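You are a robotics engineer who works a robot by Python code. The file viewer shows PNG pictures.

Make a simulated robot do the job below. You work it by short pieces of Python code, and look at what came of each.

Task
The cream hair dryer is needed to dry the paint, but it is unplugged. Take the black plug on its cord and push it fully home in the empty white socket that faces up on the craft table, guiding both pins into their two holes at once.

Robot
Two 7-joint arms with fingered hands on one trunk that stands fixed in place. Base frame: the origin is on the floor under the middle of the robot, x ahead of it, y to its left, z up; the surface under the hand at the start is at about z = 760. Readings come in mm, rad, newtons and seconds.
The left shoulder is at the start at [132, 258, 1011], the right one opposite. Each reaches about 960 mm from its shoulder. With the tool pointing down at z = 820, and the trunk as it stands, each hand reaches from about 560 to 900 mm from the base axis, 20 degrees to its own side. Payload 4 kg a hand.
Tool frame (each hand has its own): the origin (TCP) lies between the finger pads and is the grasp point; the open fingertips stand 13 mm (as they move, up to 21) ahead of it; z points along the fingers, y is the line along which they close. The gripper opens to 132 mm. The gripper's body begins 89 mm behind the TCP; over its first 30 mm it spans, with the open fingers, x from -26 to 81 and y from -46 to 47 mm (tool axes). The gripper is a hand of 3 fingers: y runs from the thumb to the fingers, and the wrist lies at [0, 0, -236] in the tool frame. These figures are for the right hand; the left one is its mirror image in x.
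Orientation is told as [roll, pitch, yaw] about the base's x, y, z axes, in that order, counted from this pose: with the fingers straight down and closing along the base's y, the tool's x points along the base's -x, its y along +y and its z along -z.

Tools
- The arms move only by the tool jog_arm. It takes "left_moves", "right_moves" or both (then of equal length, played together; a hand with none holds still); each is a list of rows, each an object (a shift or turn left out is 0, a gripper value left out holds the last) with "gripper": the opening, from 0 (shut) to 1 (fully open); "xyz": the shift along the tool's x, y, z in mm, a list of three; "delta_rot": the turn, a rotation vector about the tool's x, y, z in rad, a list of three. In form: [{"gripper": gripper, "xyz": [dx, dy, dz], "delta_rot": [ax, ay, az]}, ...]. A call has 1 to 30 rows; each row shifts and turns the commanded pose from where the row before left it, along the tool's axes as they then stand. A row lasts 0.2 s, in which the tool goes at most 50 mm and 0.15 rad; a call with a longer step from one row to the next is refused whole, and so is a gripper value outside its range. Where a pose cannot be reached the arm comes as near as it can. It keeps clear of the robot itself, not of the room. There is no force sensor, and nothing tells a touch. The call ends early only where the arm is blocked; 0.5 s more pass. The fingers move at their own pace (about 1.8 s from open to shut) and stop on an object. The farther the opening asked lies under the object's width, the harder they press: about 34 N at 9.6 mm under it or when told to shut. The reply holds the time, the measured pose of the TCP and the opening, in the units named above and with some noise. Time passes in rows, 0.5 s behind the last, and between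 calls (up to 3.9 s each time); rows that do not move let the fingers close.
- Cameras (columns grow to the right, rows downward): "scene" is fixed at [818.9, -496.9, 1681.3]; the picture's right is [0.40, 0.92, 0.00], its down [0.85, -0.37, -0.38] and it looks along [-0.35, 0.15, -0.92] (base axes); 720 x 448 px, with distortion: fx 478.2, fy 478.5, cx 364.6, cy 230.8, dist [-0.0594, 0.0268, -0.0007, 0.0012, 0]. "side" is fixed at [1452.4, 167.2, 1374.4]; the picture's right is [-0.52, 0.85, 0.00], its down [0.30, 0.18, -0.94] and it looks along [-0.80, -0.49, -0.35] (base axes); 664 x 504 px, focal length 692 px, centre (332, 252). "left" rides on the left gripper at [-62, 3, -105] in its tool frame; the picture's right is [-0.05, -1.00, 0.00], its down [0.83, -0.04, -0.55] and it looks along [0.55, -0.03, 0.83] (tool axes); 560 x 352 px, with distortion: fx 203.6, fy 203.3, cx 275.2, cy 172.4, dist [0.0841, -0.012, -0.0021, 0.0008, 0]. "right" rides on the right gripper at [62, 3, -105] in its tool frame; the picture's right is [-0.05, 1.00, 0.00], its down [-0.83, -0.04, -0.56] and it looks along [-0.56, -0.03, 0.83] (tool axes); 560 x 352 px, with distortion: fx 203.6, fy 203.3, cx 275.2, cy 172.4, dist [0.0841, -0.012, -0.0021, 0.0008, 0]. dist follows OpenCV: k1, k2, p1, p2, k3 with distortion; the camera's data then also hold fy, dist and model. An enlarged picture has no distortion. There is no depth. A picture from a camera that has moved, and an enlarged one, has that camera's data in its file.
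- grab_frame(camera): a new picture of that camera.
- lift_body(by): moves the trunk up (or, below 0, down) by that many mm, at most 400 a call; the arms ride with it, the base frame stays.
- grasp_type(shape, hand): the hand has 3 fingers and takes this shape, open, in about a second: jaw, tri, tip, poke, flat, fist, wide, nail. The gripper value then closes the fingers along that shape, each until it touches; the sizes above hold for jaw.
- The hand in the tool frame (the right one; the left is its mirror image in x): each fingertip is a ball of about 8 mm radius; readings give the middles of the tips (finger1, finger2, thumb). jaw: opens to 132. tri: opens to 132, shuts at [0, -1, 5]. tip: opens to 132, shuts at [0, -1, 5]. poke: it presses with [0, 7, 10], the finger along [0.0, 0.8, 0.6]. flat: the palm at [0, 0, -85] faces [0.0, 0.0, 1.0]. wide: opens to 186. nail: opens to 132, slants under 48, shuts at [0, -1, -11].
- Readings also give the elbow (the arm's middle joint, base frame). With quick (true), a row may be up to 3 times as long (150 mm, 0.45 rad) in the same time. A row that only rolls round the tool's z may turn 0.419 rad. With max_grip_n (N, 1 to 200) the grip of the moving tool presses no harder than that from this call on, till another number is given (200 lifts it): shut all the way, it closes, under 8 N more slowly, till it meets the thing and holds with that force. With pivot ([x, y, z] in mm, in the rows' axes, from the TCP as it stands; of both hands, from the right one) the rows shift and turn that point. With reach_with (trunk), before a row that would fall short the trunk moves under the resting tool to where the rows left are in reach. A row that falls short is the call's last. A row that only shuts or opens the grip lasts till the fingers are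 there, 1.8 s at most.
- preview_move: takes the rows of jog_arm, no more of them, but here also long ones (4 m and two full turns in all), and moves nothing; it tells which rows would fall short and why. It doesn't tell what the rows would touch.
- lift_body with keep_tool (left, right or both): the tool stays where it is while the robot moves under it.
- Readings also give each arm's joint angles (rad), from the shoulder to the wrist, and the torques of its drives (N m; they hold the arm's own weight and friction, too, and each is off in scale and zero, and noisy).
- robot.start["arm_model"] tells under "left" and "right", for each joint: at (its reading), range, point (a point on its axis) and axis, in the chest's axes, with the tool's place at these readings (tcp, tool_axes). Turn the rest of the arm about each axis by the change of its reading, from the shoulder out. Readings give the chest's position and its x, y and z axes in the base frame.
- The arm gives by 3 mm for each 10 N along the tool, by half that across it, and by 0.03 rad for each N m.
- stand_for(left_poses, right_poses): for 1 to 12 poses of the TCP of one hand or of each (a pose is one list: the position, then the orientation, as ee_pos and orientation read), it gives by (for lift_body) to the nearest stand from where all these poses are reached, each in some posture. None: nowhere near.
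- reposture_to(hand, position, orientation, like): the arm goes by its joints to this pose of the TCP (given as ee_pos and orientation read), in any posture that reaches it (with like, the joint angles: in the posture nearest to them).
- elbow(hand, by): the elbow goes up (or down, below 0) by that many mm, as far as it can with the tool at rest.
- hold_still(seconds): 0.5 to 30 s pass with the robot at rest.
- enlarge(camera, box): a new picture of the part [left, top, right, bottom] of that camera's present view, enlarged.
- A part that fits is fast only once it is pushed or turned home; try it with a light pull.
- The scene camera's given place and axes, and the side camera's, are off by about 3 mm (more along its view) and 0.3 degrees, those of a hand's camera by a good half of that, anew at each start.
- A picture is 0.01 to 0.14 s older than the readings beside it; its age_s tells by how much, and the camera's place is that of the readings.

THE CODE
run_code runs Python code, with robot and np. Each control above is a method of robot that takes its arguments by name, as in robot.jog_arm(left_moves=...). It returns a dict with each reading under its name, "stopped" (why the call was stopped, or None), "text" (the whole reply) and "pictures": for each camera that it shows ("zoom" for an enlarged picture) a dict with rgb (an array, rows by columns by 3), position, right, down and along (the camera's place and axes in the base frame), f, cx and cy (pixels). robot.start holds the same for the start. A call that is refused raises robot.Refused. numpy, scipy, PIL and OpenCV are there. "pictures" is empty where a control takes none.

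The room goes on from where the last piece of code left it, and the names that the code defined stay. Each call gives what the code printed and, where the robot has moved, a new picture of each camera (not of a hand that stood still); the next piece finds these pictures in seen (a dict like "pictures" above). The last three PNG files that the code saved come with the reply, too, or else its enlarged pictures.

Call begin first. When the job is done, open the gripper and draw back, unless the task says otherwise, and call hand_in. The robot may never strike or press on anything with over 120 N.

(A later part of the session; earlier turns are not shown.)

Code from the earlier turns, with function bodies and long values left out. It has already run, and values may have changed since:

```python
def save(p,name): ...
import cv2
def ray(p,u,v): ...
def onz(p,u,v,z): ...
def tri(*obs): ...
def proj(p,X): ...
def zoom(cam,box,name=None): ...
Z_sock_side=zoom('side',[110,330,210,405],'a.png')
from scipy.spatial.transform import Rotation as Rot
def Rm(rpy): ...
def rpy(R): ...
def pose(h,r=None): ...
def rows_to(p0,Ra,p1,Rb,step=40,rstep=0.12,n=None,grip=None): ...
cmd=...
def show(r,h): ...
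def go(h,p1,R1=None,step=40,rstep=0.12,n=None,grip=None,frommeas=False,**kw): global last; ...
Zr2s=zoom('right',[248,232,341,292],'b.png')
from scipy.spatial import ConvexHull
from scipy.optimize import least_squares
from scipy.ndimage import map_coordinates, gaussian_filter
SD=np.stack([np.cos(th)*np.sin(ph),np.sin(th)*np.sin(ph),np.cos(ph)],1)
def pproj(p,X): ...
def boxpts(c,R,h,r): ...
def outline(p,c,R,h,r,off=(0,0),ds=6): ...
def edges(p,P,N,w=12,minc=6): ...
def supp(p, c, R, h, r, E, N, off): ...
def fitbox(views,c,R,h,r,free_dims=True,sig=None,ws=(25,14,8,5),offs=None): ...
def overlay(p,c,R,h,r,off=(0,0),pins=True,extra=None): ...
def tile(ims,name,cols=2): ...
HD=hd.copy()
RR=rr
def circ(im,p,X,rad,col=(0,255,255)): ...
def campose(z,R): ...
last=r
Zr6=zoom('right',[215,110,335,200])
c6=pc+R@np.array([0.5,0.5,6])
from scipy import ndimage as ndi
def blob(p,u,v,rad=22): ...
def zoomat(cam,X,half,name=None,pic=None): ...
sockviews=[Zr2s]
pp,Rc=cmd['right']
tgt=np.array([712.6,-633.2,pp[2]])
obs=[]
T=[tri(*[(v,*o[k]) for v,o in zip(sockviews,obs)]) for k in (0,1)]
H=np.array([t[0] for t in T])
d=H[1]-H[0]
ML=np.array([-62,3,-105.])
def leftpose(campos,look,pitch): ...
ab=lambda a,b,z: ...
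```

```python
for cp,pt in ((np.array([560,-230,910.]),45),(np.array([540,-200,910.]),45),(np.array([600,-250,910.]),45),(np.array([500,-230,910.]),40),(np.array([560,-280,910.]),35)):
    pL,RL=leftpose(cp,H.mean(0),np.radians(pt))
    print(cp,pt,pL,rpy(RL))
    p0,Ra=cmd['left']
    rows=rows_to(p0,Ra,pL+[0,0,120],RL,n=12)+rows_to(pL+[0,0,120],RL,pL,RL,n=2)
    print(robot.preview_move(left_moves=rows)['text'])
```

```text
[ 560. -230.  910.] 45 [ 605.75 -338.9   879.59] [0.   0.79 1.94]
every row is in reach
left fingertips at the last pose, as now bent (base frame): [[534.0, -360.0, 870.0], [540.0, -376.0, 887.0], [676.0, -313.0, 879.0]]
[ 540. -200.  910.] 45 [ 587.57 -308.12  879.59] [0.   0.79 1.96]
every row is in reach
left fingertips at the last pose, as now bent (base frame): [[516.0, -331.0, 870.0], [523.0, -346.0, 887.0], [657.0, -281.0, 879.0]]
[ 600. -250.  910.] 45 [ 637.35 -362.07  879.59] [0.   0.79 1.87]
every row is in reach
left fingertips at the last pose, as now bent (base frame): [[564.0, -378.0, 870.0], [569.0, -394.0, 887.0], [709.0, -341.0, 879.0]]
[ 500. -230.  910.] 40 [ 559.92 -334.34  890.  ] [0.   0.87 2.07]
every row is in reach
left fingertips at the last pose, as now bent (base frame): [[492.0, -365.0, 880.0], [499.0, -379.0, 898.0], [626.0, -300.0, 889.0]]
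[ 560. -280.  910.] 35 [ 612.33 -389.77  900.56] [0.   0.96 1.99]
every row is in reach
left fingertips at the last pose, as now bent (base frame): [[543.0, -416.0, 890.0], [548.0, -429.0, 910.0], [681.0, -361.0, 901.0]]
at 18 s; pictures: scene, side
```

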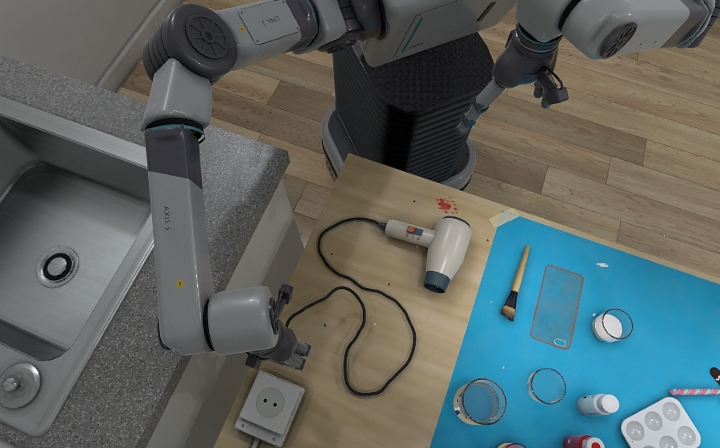

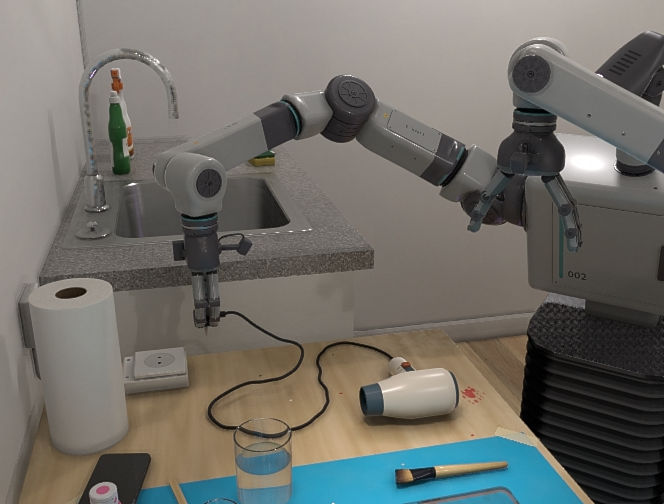

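```python
pL,RL=leftpose(np.array([550,-280,905.]),H.mean(0),np.radians(35))
p0,Ra=cmd['left']
rows=rows_to(p0,Ra,pL+[0,0,120],RL,n=20)+rows_to(pL+[0,0,120],RL,pL,RL,n=5)
t=robot.preview_move(left_moves=rows)['text'];print(t)
if 'every row' in t:
    r=go('left',pL+[0,0,120],RL,n=20)
    show(r,'right')
```

```text
every row is in reach
left fingertips at the last pose, as now bent (base frame): [[536.0, -417.0, 885.0], [542.0, -429.0, 904.0], [673.0, -358.0, 895.0]]
t 23.1 stopped None left [605.9, -386.6, 1015.3] [0.004, 0.961, 2.022] w 132.1 elbow [441.8, 155.0, 1109.6]
  q [2.255, -0.216, -1.531, 1.037, -1.485, 0.745, 1.794] tau [19.4, 3.07, 9.15, -1.73, 0.86, -0.57, 0.06] tips [[-11.7, 74.5, 5.1], [12.8, 73.8, 5.1], [-0.4, -74.8, 4.2]] chest [100.0, -1.9, 1026.0]
t 23.1 stopped None right [649.1, -577.3, 867.7] [-0.001, -0.003, -0.758] w 32.7 elbow [274.7, -519.6, 1174.1]
  q [-0.206, 2.248, 0.108, 1.161, -0.815, 1.33, 2.072] tau [13.21, 12.87, 9.78, -7.43, 0.75, -0.08, 0.07] tips [[12.4, 23.8, 5.4], [-11.8, 23.7, 5.5], [0.8, -22.7, 2.3]] chest [100.0, -1.9, 1026.0]
at 23 s; pictures: scene, left, side
```

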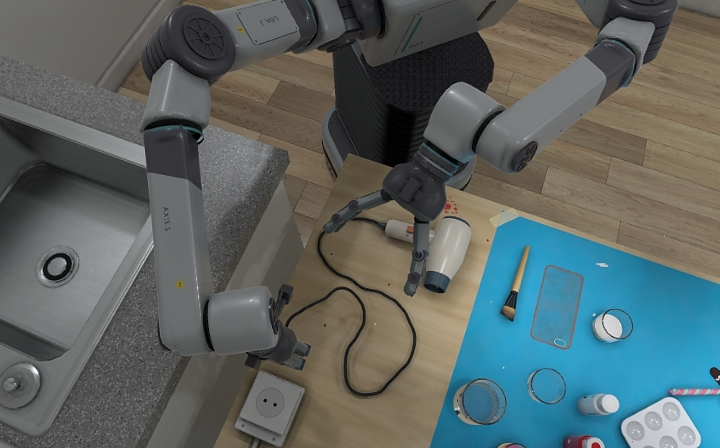

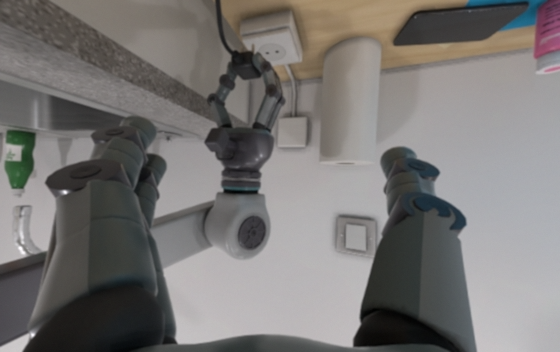

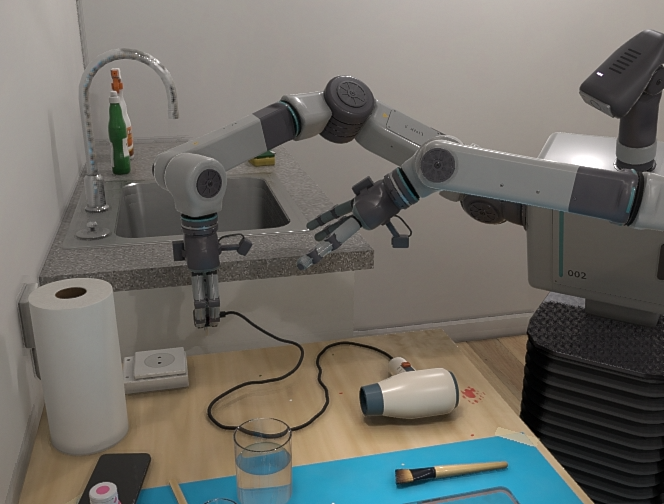

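```python
Zl_hi=zoomat('left',H.mean(0),46)
Rs=Rm([0,0,np.radians(-45.4)])
hc=H.mean(0)
tg=hc-Rs@np.array([0.5,0.6,36.75])+[0,0,12]
r=go('right',[tg[0],tg[1],866],Rs,step=15)
r=go('right',tg,Rs,step=8)
r=go('left',pL,RL,n=6)
def looks(name='a.png',lift=12):
    X=hc+[0,0,lift]
    zs=zoomat('side',X,32);zl=zoomat('left',X,30);zr=zoom('right',[200,95,350,215])
    tile([zs['rgb'],zl['rgb'][::-1,::-1],zr['rgb']],name)
    return zs,zl,zr
zs,zl,zr=looks()
```

```text
t 25.4 stopped None right [712.1, -627.8, 867.7] [-0.006, -0.009, -0.788] w 32.7 elbow [355.6, -489.5, 1127.3]
  q [-0.592, 2.374, 0.206, 0.646, -0.599, 1.445, 1.871] tau [16.4, 8.76, 6.17, -8.97, 0.67, -0.11, 0.13] tips [[12.5, 23.2, 5.1], [-11.8, 23.7, 5.5], [0.8, -22.7, 2.3]] chest [100.4, -2.0, 1025.9]
t 26.7 stopped None right [712.6, -628.0, 843.8] [-0.006, -0.009, -0.788] w 32.7 elbow [351.9, -494.4, 1119.4]
  q [-0.616, 2.36, 0.206, 0.674, -0.595, 1.398, 1.876] tau [15.83, 8.78, 6.45, -9.19, 0.73, -0.08, 0.04] tips [[12.5, 23.2, 5.1], [-11.8, 23.7, 5.5], [0.8, -22.7, 2.3]] chest [100.4, -2.0, 1025.9]
t 28.5 stopped None left [604.4, -386.0, 896.3] [0.004, 0.961, 2.021] w 132.1 elbow [452.3, 158.0, 1067.0]
  q [2.129, -0.202, -1.677, 1.133, -1.644, 0.579, 1.929] tau [19.99, 2.14, 9.53, -1.65, 0.87, -0.51, 0.02] tips [[-11.7, 74.5, 5.1], [12.8, 73.8, 5.1], [-0.4, -74.8, 4.2]] chest [100.3, -2.0, 1026.0]
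at 29 s; pictures: scene, right, left, side, a.png
```

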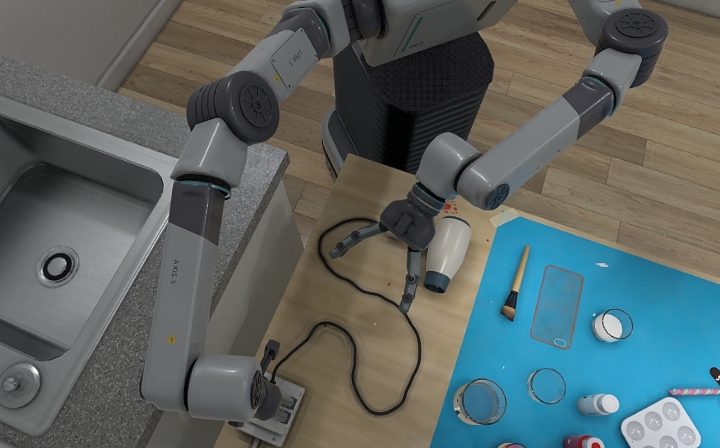

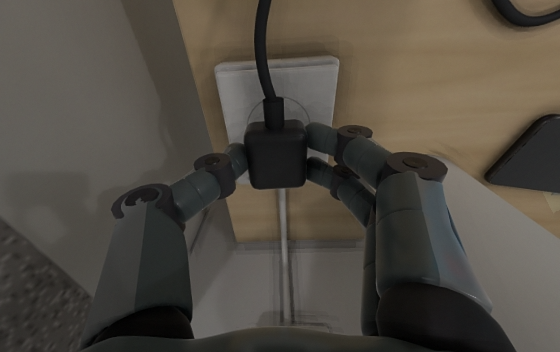

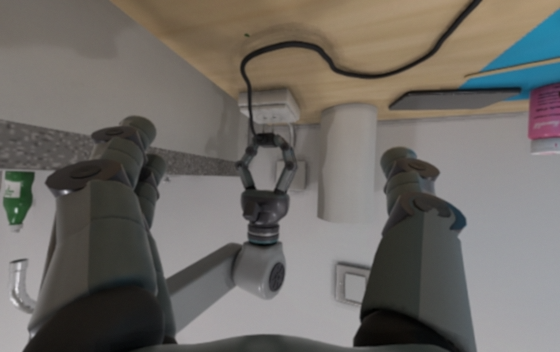

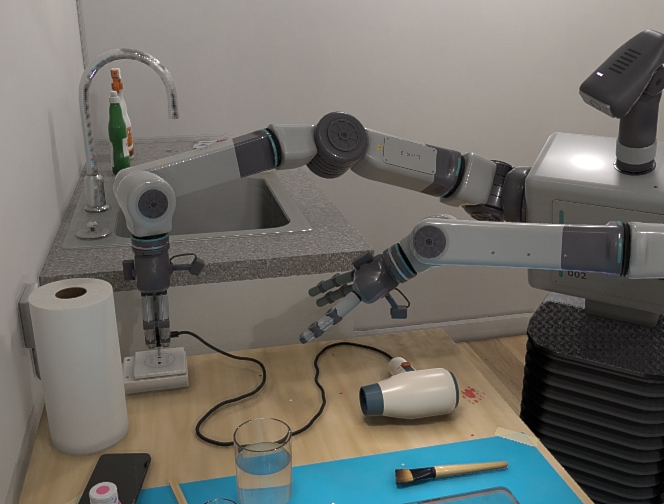

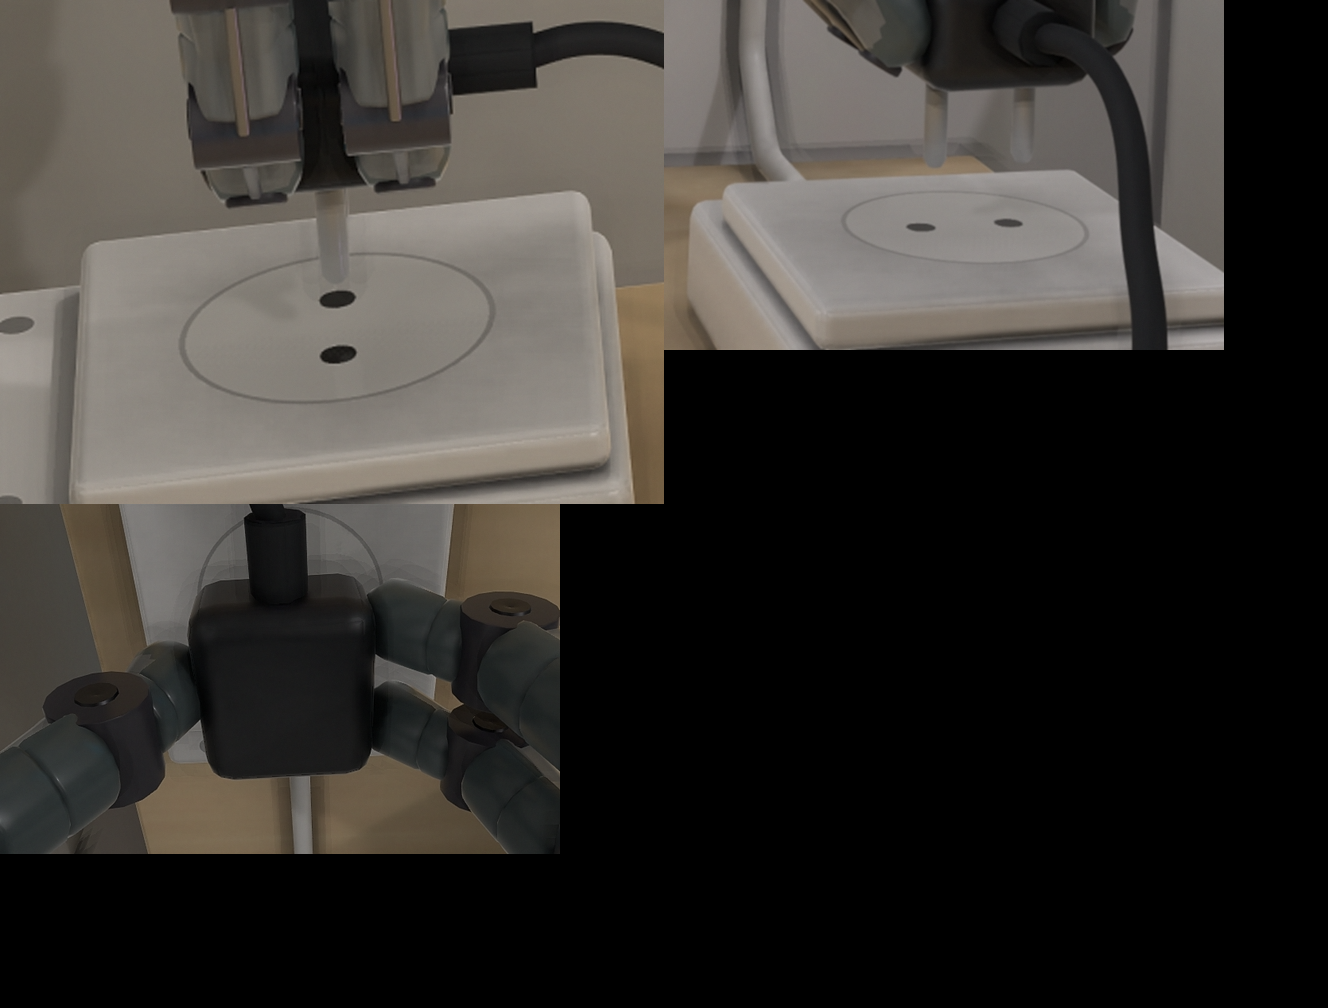

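```python
def crop(p,box,k=3,flip=False,marks=None,lines=None,stretch=True):
    x0,y0,x1,y1=box
    a=p['rgb'][y0:y1,x0:x1].astype(float)
    if stretch:
        lo,hi=np.percentile(a,[2,99.5]);a=np.clip((a-lo)/(hi-lo)*255,0,255)
    a=cv2.resize(a.astype(np.uint8),None,fx=k,fy=k,interpolation=cv2.INTER_CUBIC)
    tf=lambda q:((np.array(q)-[x0,y0]+.5)*k-.5)
    for q in (marks if marks is not None else []): cv2.drawMarker(a,tuple(int(round(v)) for v in tf(q)),(0,255,255),cv2.MARKER_CROSS,9)
    for L in (lines or []): cv2.polylines(a,[np.round(tf(L)*16).astype(np.int32)],True,(255,0,0),1,cv2.LINE_AA,4)
    return np.ascontiguousarray(a[::-1,::-1]) if flip else a
hs=[blob(zs,337,299,24),blob(zs,338,354,24)]
hl=[blob(zl,559-(1008-664),349-223,20),blob(zl,559-(921-664),349-227,20)]
print(np.array(hs),np.array(hl),pproj(zs,H),pproj(zl,H))
os_=(np.array(hs)-pproj(zs,H)).mean(0);ol_=(np.array(hl)-pproj(zl,H)).mean(0)
def pinout(p,cc,R,off):
    out=[]
    for s in(-1,1):
        A=cc+R@np.array([0,s*9.5,HD[2]]);B=cc+R@np.array([0,s*9.5,HD[2]+19-2.4])
        uv=pproj(p,np.vstack([A+2.4*SD,B+2.4*SD]))+off
        out.append(uv[ConvexHull(uv).vertices])
    return out
p,R=pose('right');pc=campose(zr,R);print(pc,tg)
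cc=pc+R@np.array([0.5,0.6,6])
tile([crop(zs,[260,160,420,380],4,lines=pinout(zs,cc,R,os_),marks=hs),crop(zl,[150,100,360,300],4,True,lines=pinout(zl,cc,R,ol_),marks=hl)],'a.png')
print('pin mid - hole mid (tool axes)',Rs.T@(cc+R@np.array([0,0,HD[2]+19])-hc))
```

```text
[[336.97 298.64]
 [337.69 354.05]] [[215.08 126.43]
 [302.57 122.06]] [[339.44 288.4 ]
 [339.46 344.37]] [[238.05 117.16]
 [326.37 112.67]]
[ 714.02 -628.73  841.39] [ 715.11 -628.12  841.39]
pin mid - hole mid (tool axes) [  0.11  -1.39 -12.  ]
at 29 s; pictures: a.png
```

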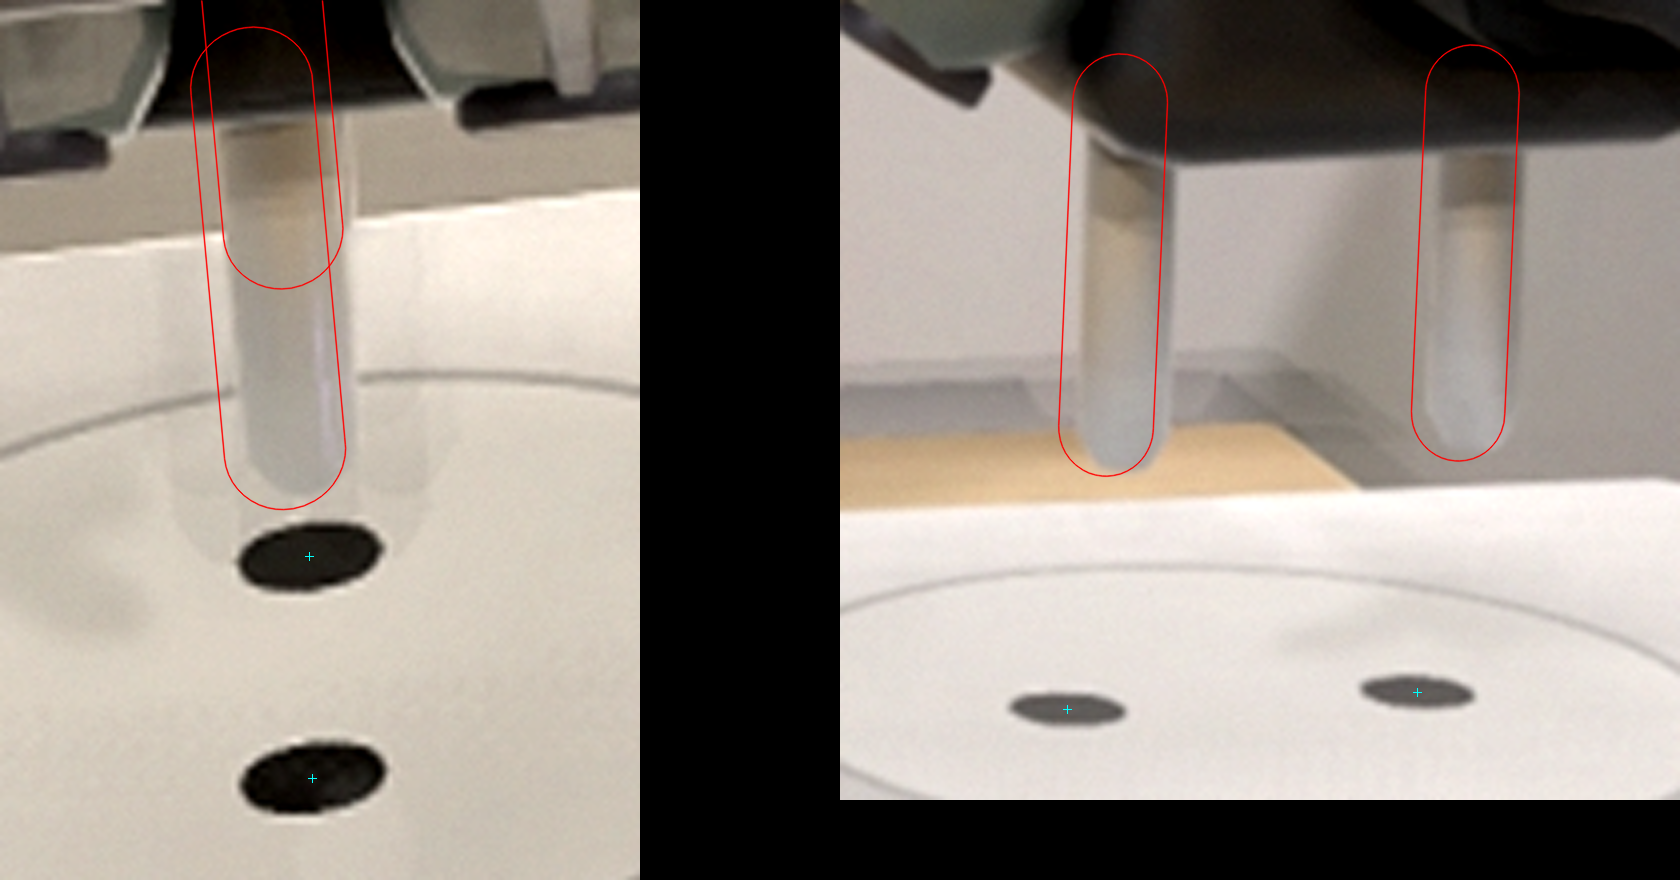

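```python
def lineedge(p,A,B,w=6,n=25,sign=0):
    g=gaussian_filter(p['rgb'].astype(float).mean(2),0.8)
    A=np.array(A,float);B=np.array(B,float);T=(B-A)/np.linalg.norm(B-A);N=np.array([-T[1],T[0]])
    P=A+np.linspace(0,1,n)[:,None]*(B-A);s=np.arange(-w,w+.01,.1)
    Q=P[:,None]+N*s[None,:,None];V=map_coordinates(g,[Q[...,1],Q[...,0]],order=3)
    D=V[:,10:]-V[:,:-10];D=np.abs(D) if sign==0 else D*sign
    e=s[D.argmax(1)+5];t=np.linspace(0,np.linalg.norm(B-A),n)
    f=least_squares(lambda x:x[0]+x[1]*t-e,[np.median(e),0],loss='cauchy',f_scale=.3)
    return np.array([A+N*f.x[0],B+N*(f.x[0]+f.x[1]*t[-1])]),np.median(np.abs(f.fun))
def plane(p,L):
    n=np.cross(ray(p,*L[0])[1],ray(p,*L[1])[1]);return n/np.linalg.norm(n)
def sl(L): d=L[1]-L[0];return d[1]/d[0] if abs(d[0])>abs(d[1]) else d[0]/d[1]
def slp(p,X,d): return sl(pproj(p,[X,X+10*np.array(d)]))
for nm,A,B,ax in [('relief top',(453,29.5),(528,22),0),('relief bot',(456,95),(533,87),0),('plate far',(400,209),(570,191.5),0),('pin left',(318,225),(321,268),2),('pin right',(347.5,235),(348.5,268),2)]:
    L,e=lineedge(zs,A,B,w=4);print(nm,L.ravel(),round(e,2),round(sl(L),4))
print('b dir',slp(zs,cc+Rs@[28,0,0],Rs[:,0]),slp(zs,hc+Rs@[10,-38,0],Rs[:,0]),'vertical',slp(zs,hc+[0,0,20],[0,0,1]))
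zl2=zoomat('left',cc+[0,0,-8],30);zr2=zoom('right',[215,110,335,200])
c7,R7,_,_,o7,e,sc=fitbox([zr2],cc,R,HD,RR,free_dims=False,sig=[0.01],ws=(10,6,4))
print('now',R.T@(c7-pc),np.degrees(Rot.from_matrix(R.T@R7).as_rotvec()),e)
R6=Rm([-0.001,-0.004,-0.759]);pc6=campose(Zr6,R6)
c8,R8,_,_,o8,e,sc=fitbox([Zr6],c6,R6,HD,RR,free_dims=False,sig=[0.01],ws=(10,6,4))
print('after lift',R6.T@(c8-pc6),np.degrees(Rot.from_matrix(R6.T@R8).as_rotvec()),e)
tile([overlay(zr2,c7,R7,HD,RR),overlay(Zr6,c8,R8,HD,RR),overlay(zl2,cc,R,HD,RR,off=ol_)[::-1,::-1]],'a.png')
for z,RR_ in ((zr2,R),(Zr6,R6)): print(np.round(RR_.T@z['along'],4).tolist(),np.round(RR_.T@z['right'],4).tolist())
```

```text
relief top [452.89  28.35 527.95  21.47] 0.17 -0.0917
relief bot [455.97  94.73 533.05  87.46] 0.13 -0.0943
plate far [399.97 208.68 569.88 190.37] 0.14 -0.1078
pin left [316.43 225.11 321.14 267.99] 0.13 0.1098
pin right [347.07 235.01 348.57 268.  ] 0.08 0.0454
b dir -0.10255423826769487 -0.10634514147240404 vertical 0.09786819518235419
now [1.03 0.53 4.79] [ 1.26  0.73 -0.21] 0.04217038834201153
after lift [1.53 0.92 4.35] [1.53 2.98 0.27] 0.07051412159827514
[-0.5554, -0.029, 0.8311] [-0.0509, 0.9987, 0.0008]
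[-0.5535, -0.0282, 0.8323] [-0.052, 0.9987, -0.0007]
at 29 s; pictures: a.png
```

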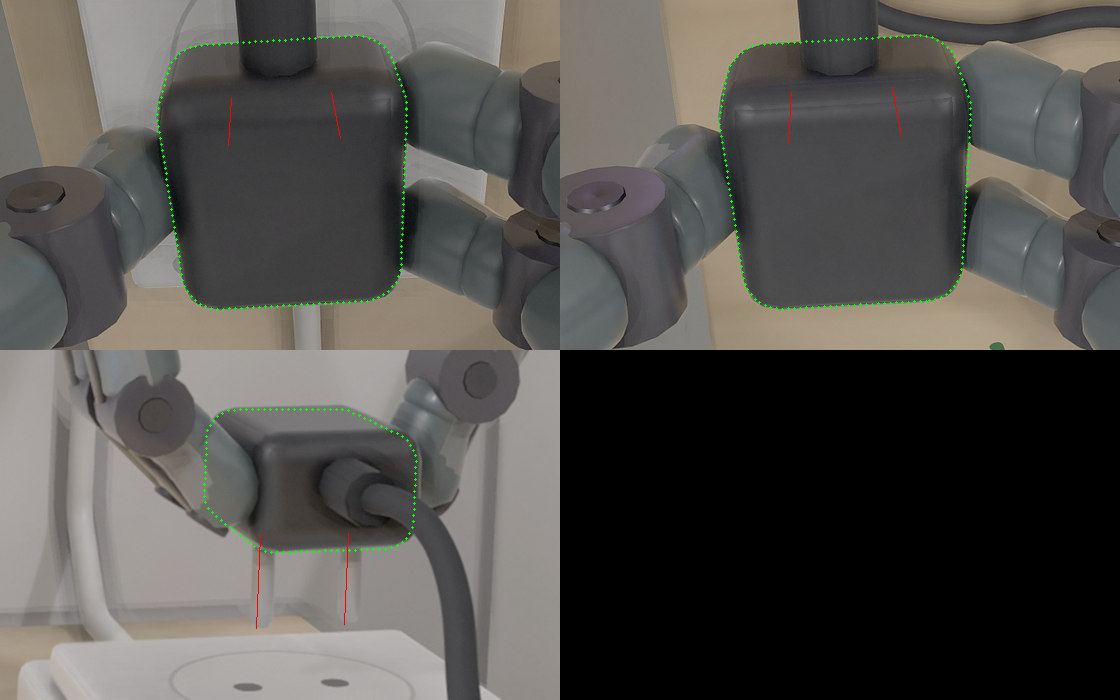

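```python
PT=np.array([0.8,0.3,36.5])
def nudge(d,rot=(0,0,0),n=1,extra=1):
    pp,Rc=cmd['right']
    R1=Rc@Rot.from_rotvec(rot).as_matrix()
    p1=pp+Rc@PT+Rs@np.array(d,float)-R1@PT
    rows=rows_to(pp,Rc,p1,R1,n=n)+[{}]*extra
    global last
    r=robot.jog_arm(right_moves=rows);last=r;cmd['right']=(p1,R1);show(r,'right');print('cmd',p1)
    return r
r=nudge([-0.8,1.9,8],[0,0.012,0],n=3)
def closeup(name='a.png'):
    zs=zoom('side',SB);zl=zoom('left',LB);zr=zoom('right',[200,95,350,215])
    return zs,zl,zr
u,v=proj(seen['side'],hc+[0,0,12])[0];SB=[round(u-32),round(v-32*504/664),round(u+32),round(v+32*504/664)]
u,v=proj(seen['left'],hc+[0,0,12])[0];LB=[round(u-30),round(v-30*352/560),round(u+30),round(v+30*352/560)]
zs,zl,zr=closeup()
def marks(z,off,h=(0,4)):
    return np.vstack([pproj(z,H+[0,0,k])+off for k in h])
def vlines(z,off): return [pproj(z,[q,q+[0,0,20]])+off for q in H]
def view2(zs,zl,name='a.png'):
    tile([crop(zs,[240,180,440,390],4,lines=vlines(zs,os_),marks=marks(zs,os_)),crop(zl,[150,90,370,290],4,True,lines=vlines(zl,ol_),marks=marks(zl,ol_))],name)
view2(zs,zl)
print(campose(zr,pose('right')[1]))
```

```text
t 29.4 stopped None right [714.1, -629.6, 834.1] [0.0, 0.005, -0.787] w 32.4 elbow [358.8, -492.3, 1113.8]
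  q [-0.651, 2.363, 0.215, 0.644, -0.572, 1.405, 1.861] tau [15.88, 8.77, 6.86, -10.14, 0.78, -0.11, 0.04] tips [[11.8, 23.1, 4.0], [-12.8, 23.1, 4.9], [0.8, -22.7, 2.3]] chest [100.4, -2.0, 1025.9]
cmd [ 717.33 -627.66  833.37]
[ 715.47 -627.16  833.69]
at 29 s; pictures: scene, right, side, a.png
```

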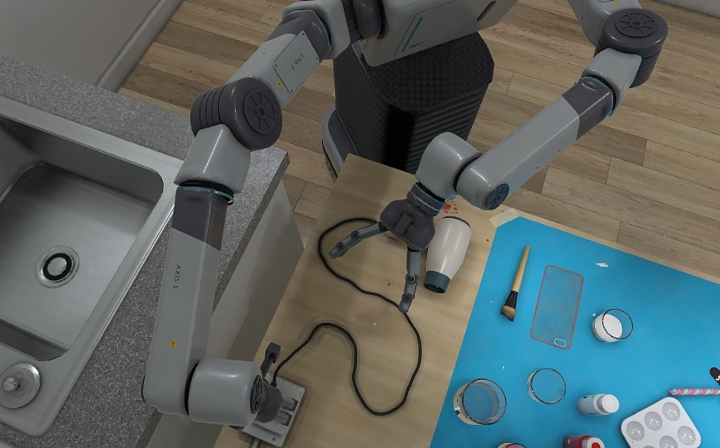

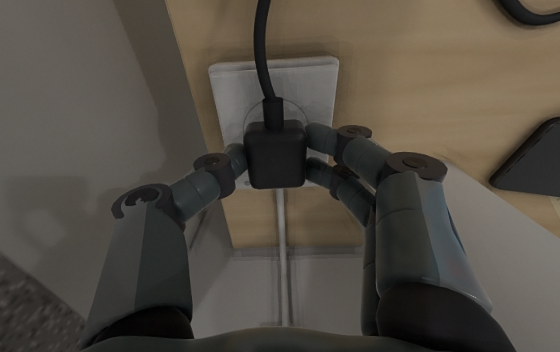

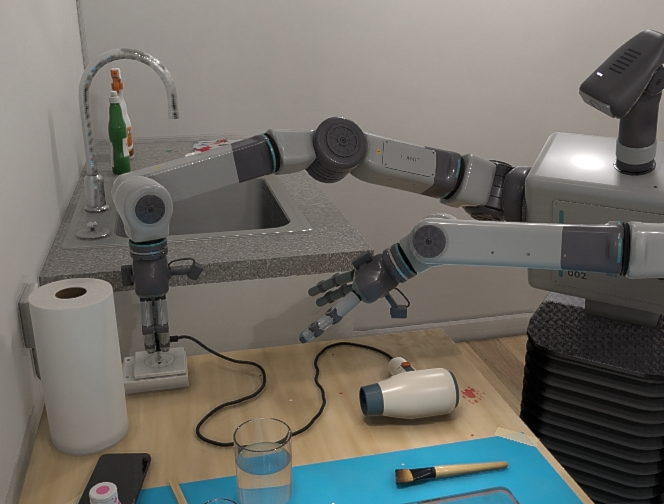

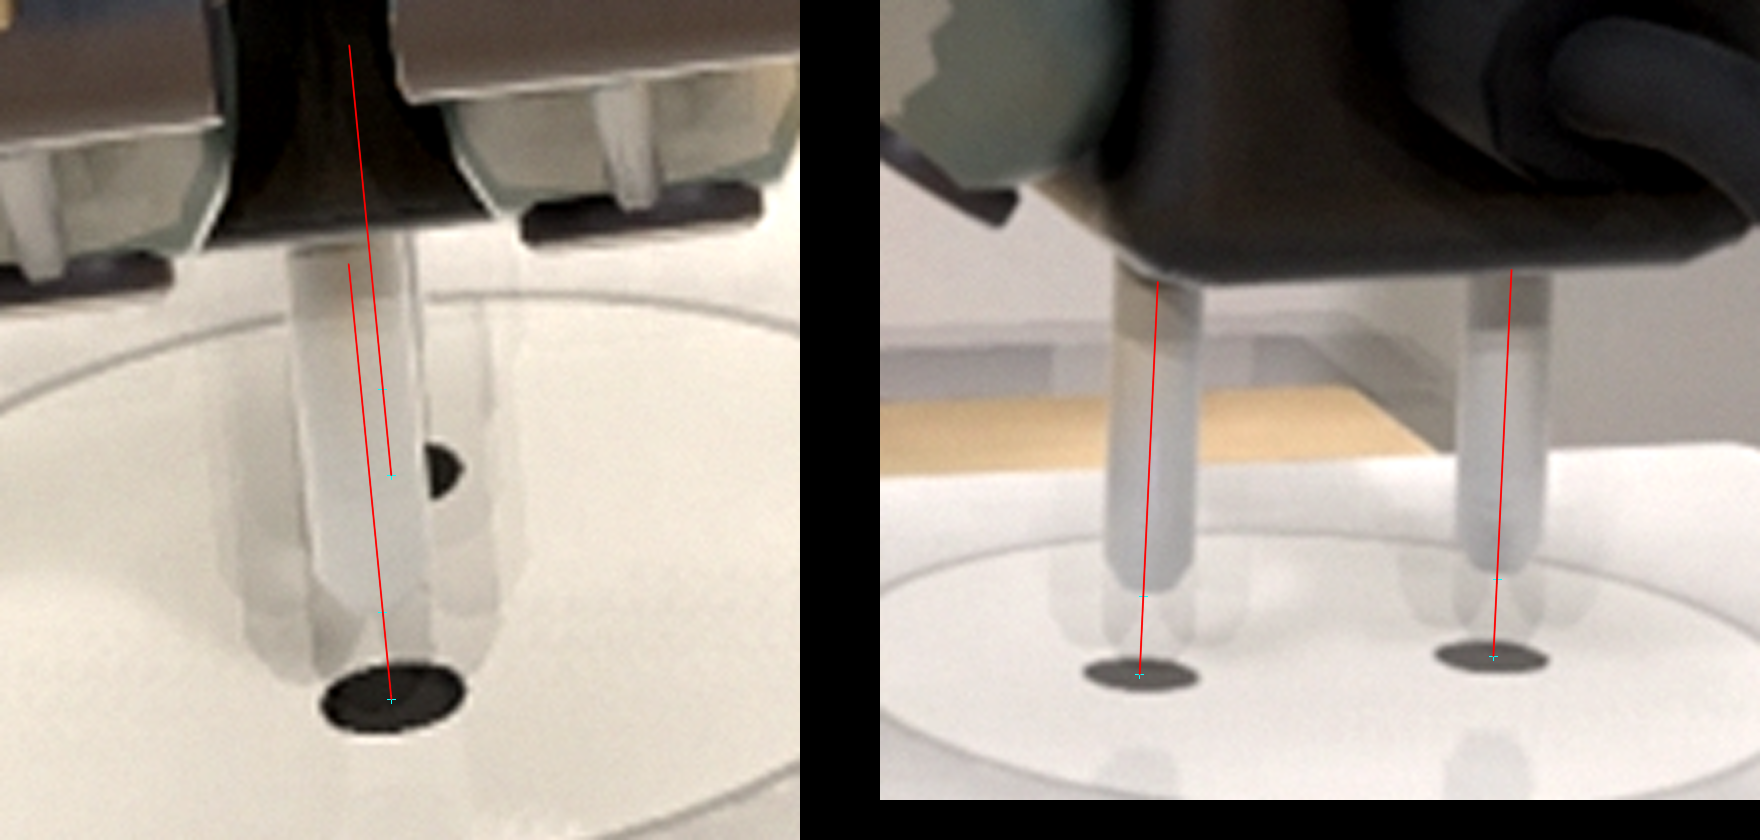

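```python
r=nudge([0.2,0.2,8],n=5)
zs,zl,zr=closeup()
view2(zs,zl,'a.png')
tile([zs['rgb'],zl['rgb'][::-1,::-1],zr['rgb']],'b.png')
print(campose(zr,pose('right')[1]))
```

```text
t 30.7 stopped None right [714.4, -628.9, 826.5] [-0.002, 0.005, -0.787] w 32.3 elbow [355.1, -493.7, 1109.7]
  q [-0.658, 2.36, 0.215, 0.656, -0.572, 1.389, 1.864] tau [15.95, 8.17, 6.69, -8.9, 0.63, -0.09, 0.02] tips [[11.8, 23.1, 4.0], [-12.8, 23.1, 4.9], [0.8, -22.7, 2.3]] chest [100.5, -2.0, 1025.9]
cmd [ 717.34 -627.38  825.37]
[ 715.83 -628.3   825.1 ]
at 31 s; pictures: scene, right, side, a.png, b.png
```

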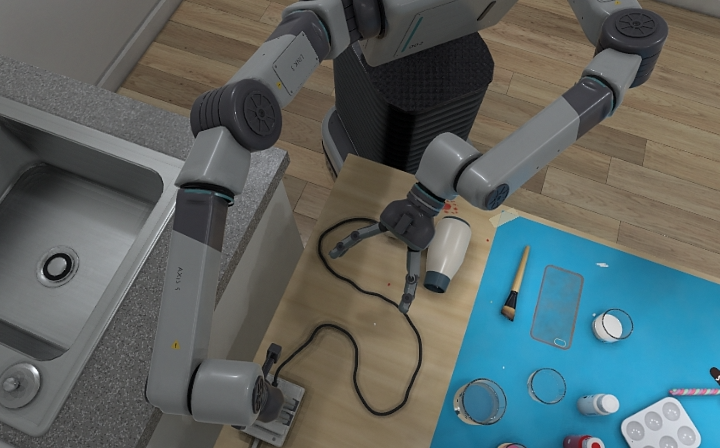

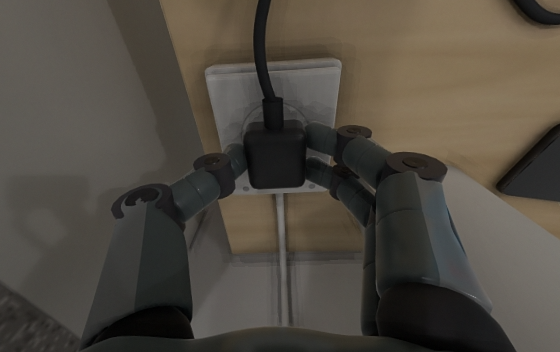

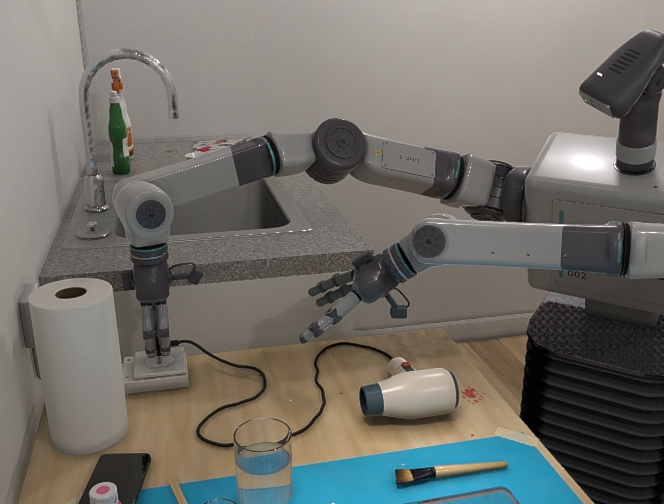

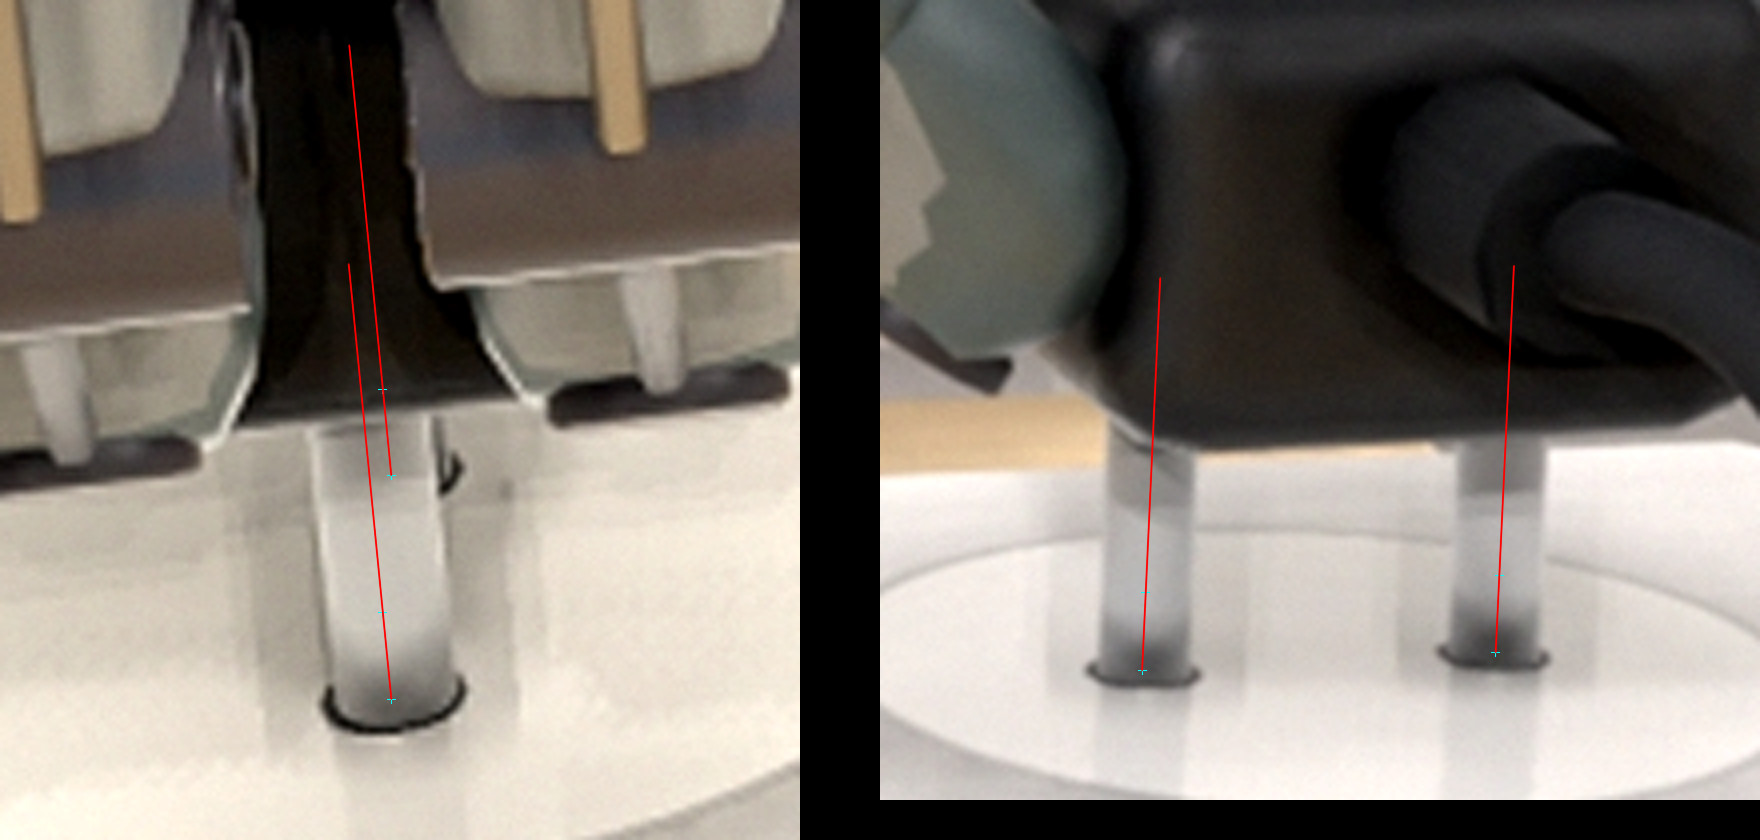

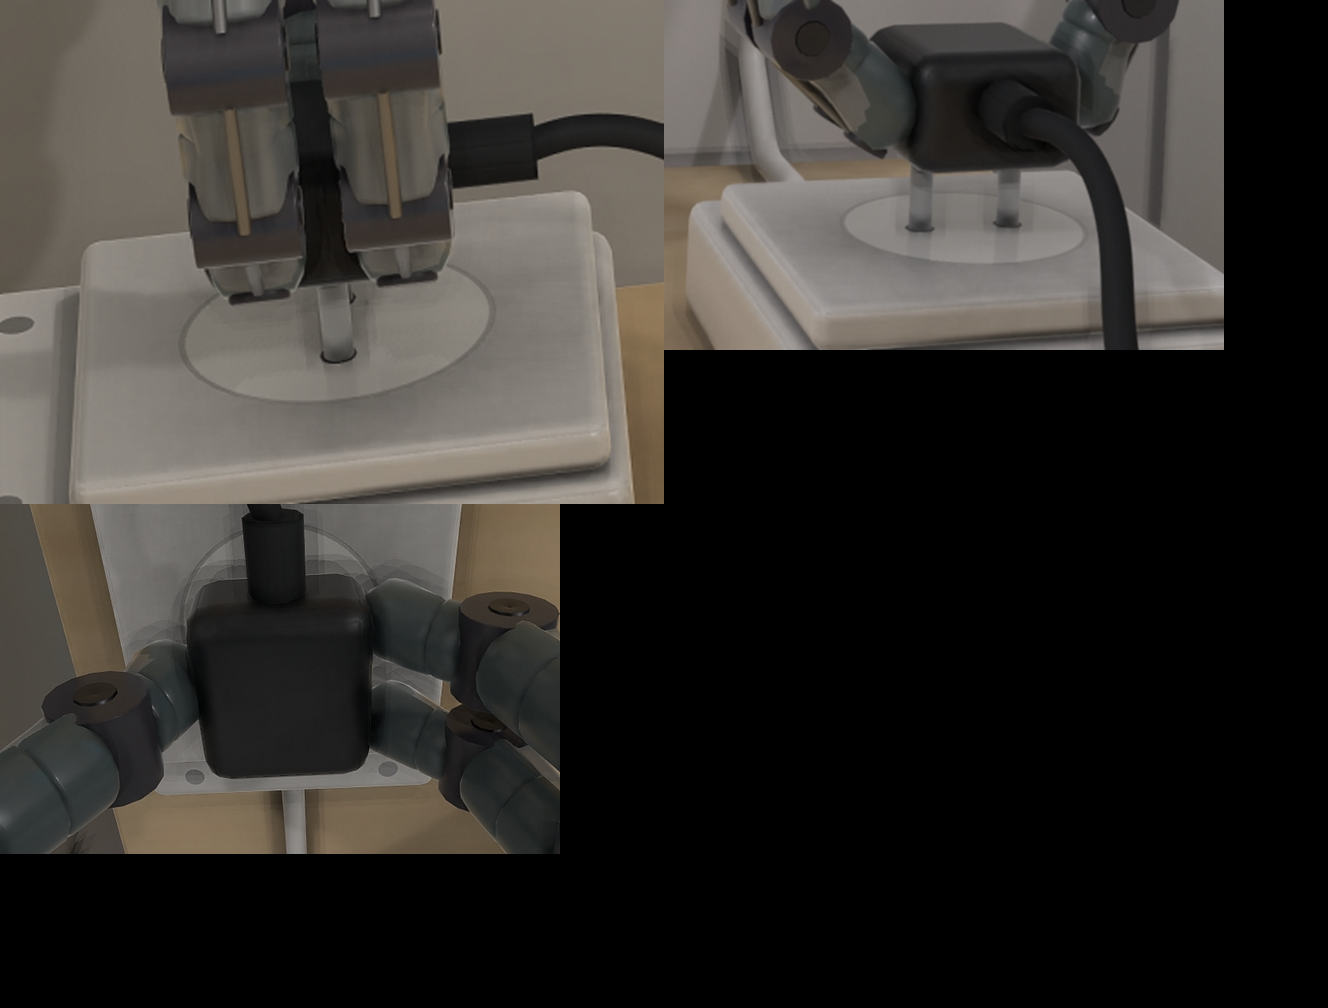

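```python
r=nudge([0,0,9],n=6)
zs,zl,zr=closeup()
tile([zs['rgb'],zl['rgb'][::-1,::-1],zr['rgb']],'b.png')
print(campose(zr,pose('right')[1]))
```

```text
t 32.3 stopped None right [715.4, -628.9, 818.8] [-0.001, 0.005, -0.789] w 32.4 elbow [360.1, -492.0, 1107.1]
  q [-0.682, 2.363, 0.216, 0.642, -0.562, 1.382, 1.861] tau [13.79, 7.83, 6.31, -6.93, 0.86, -0.44, 0.15] tips [[11.8, 23.1, 4.0], [-12.8, 23.1, 4.9], [0.8, -22.7, 2.3]] chest [99.5, -1.5, 1026.0]
cmd [ 717.34 -627.38  816.37]
[ 716.21 -627.31  818.39]
at 32 s; pictures: scene, right, side, b.png
```

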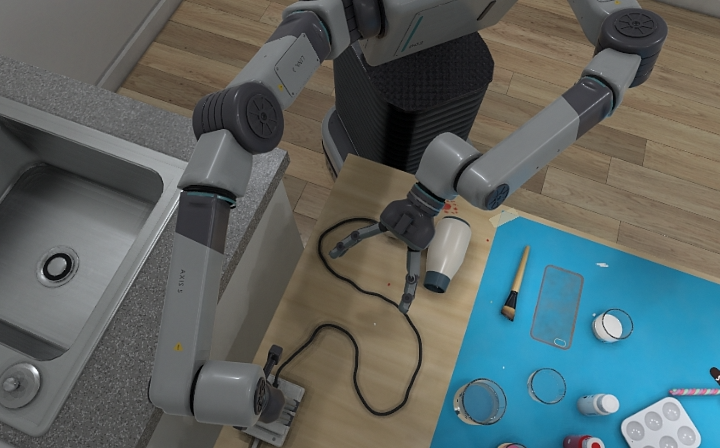

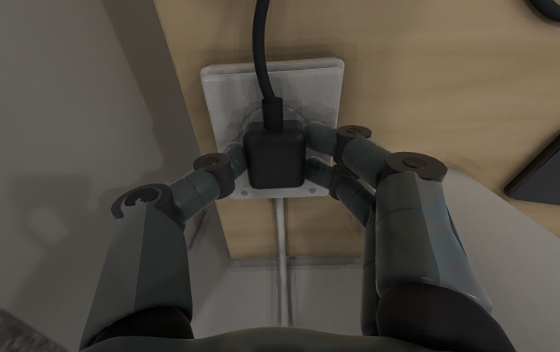

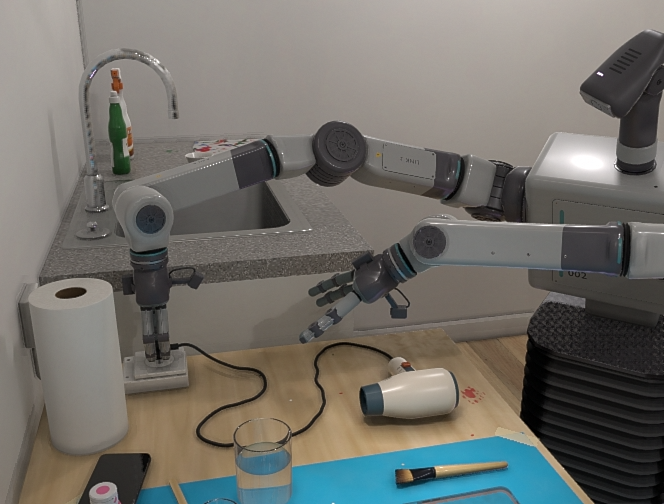

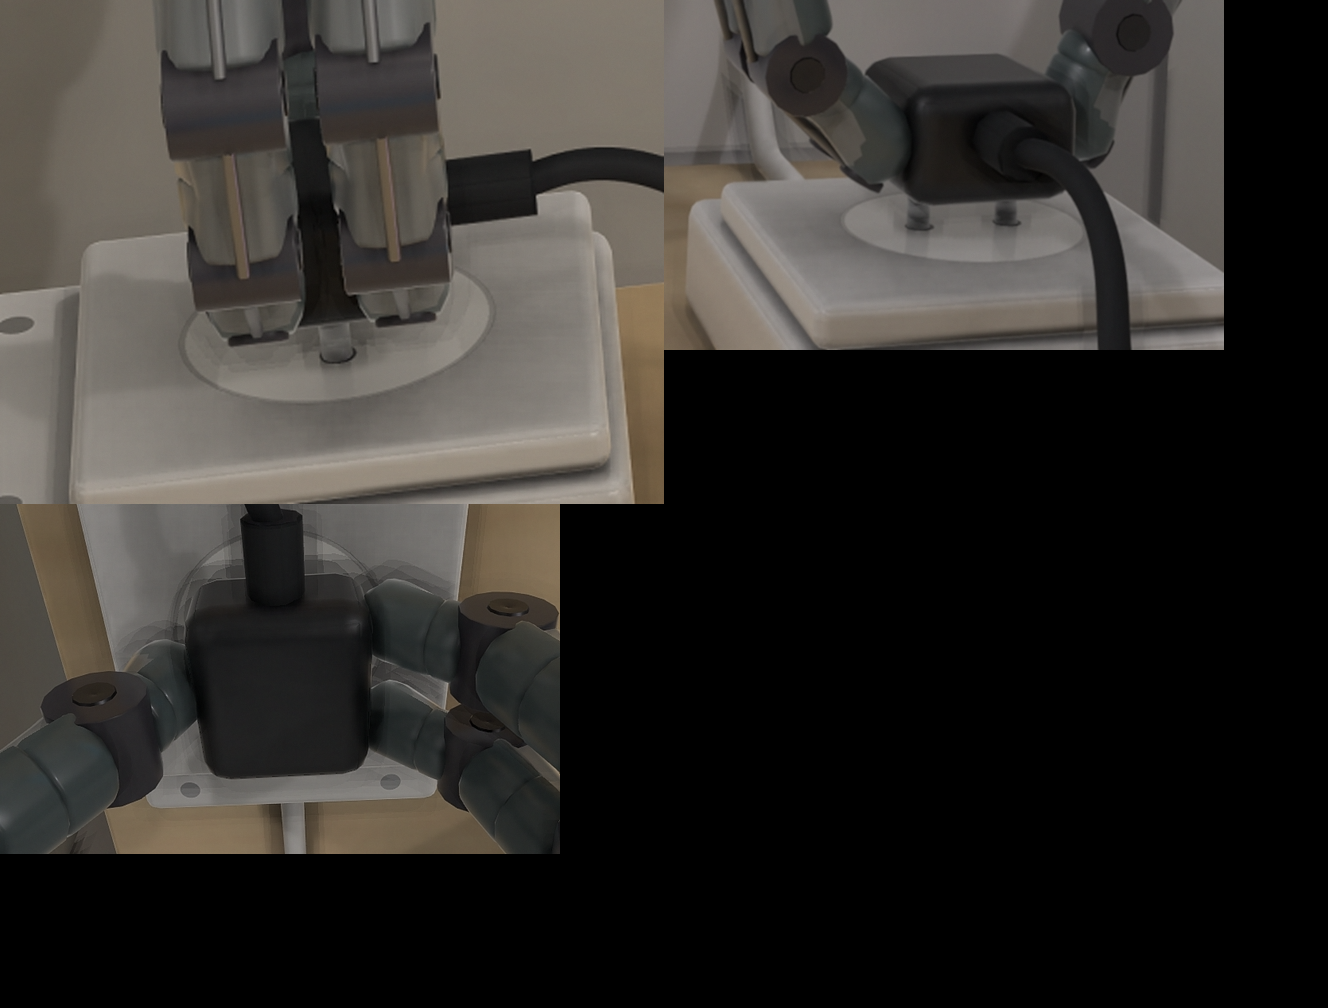

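```python
r=nudge([0.3,-0.7,8],n=6)
zs,zl,zr=closeup()
tile([zs['rgb'],zl['rgb'][::-1,::-1],zr['rgb']],'b.png')
print(campose(zr,pose('right')[1]))
```

```text
t 33.7 stopped None right [715.4, -628.6, 815.9] [0.001, 0.002, -0.79] w 32.4 elbow [360.7, -490.6, 1103.8]
  q [-0.688, 2.36, 0.218, 0.646, -0.559, 1.37, 1.859] tau [10.95, 7.32, 4.89, -5.0, 0.48, -0.43, 0.03] tips [[11.8, 23.1, 4.0], [-12.1, 22.8, 3.2], [0.8, -22.7, 2.3]] chest [99.0, -2.1, 1026.6]
cmd [ 716.63 -627.66  808.37]
[ 715.63 -627.63  815.57]
at 34 s; pictures: scene, right, side, b.png
```

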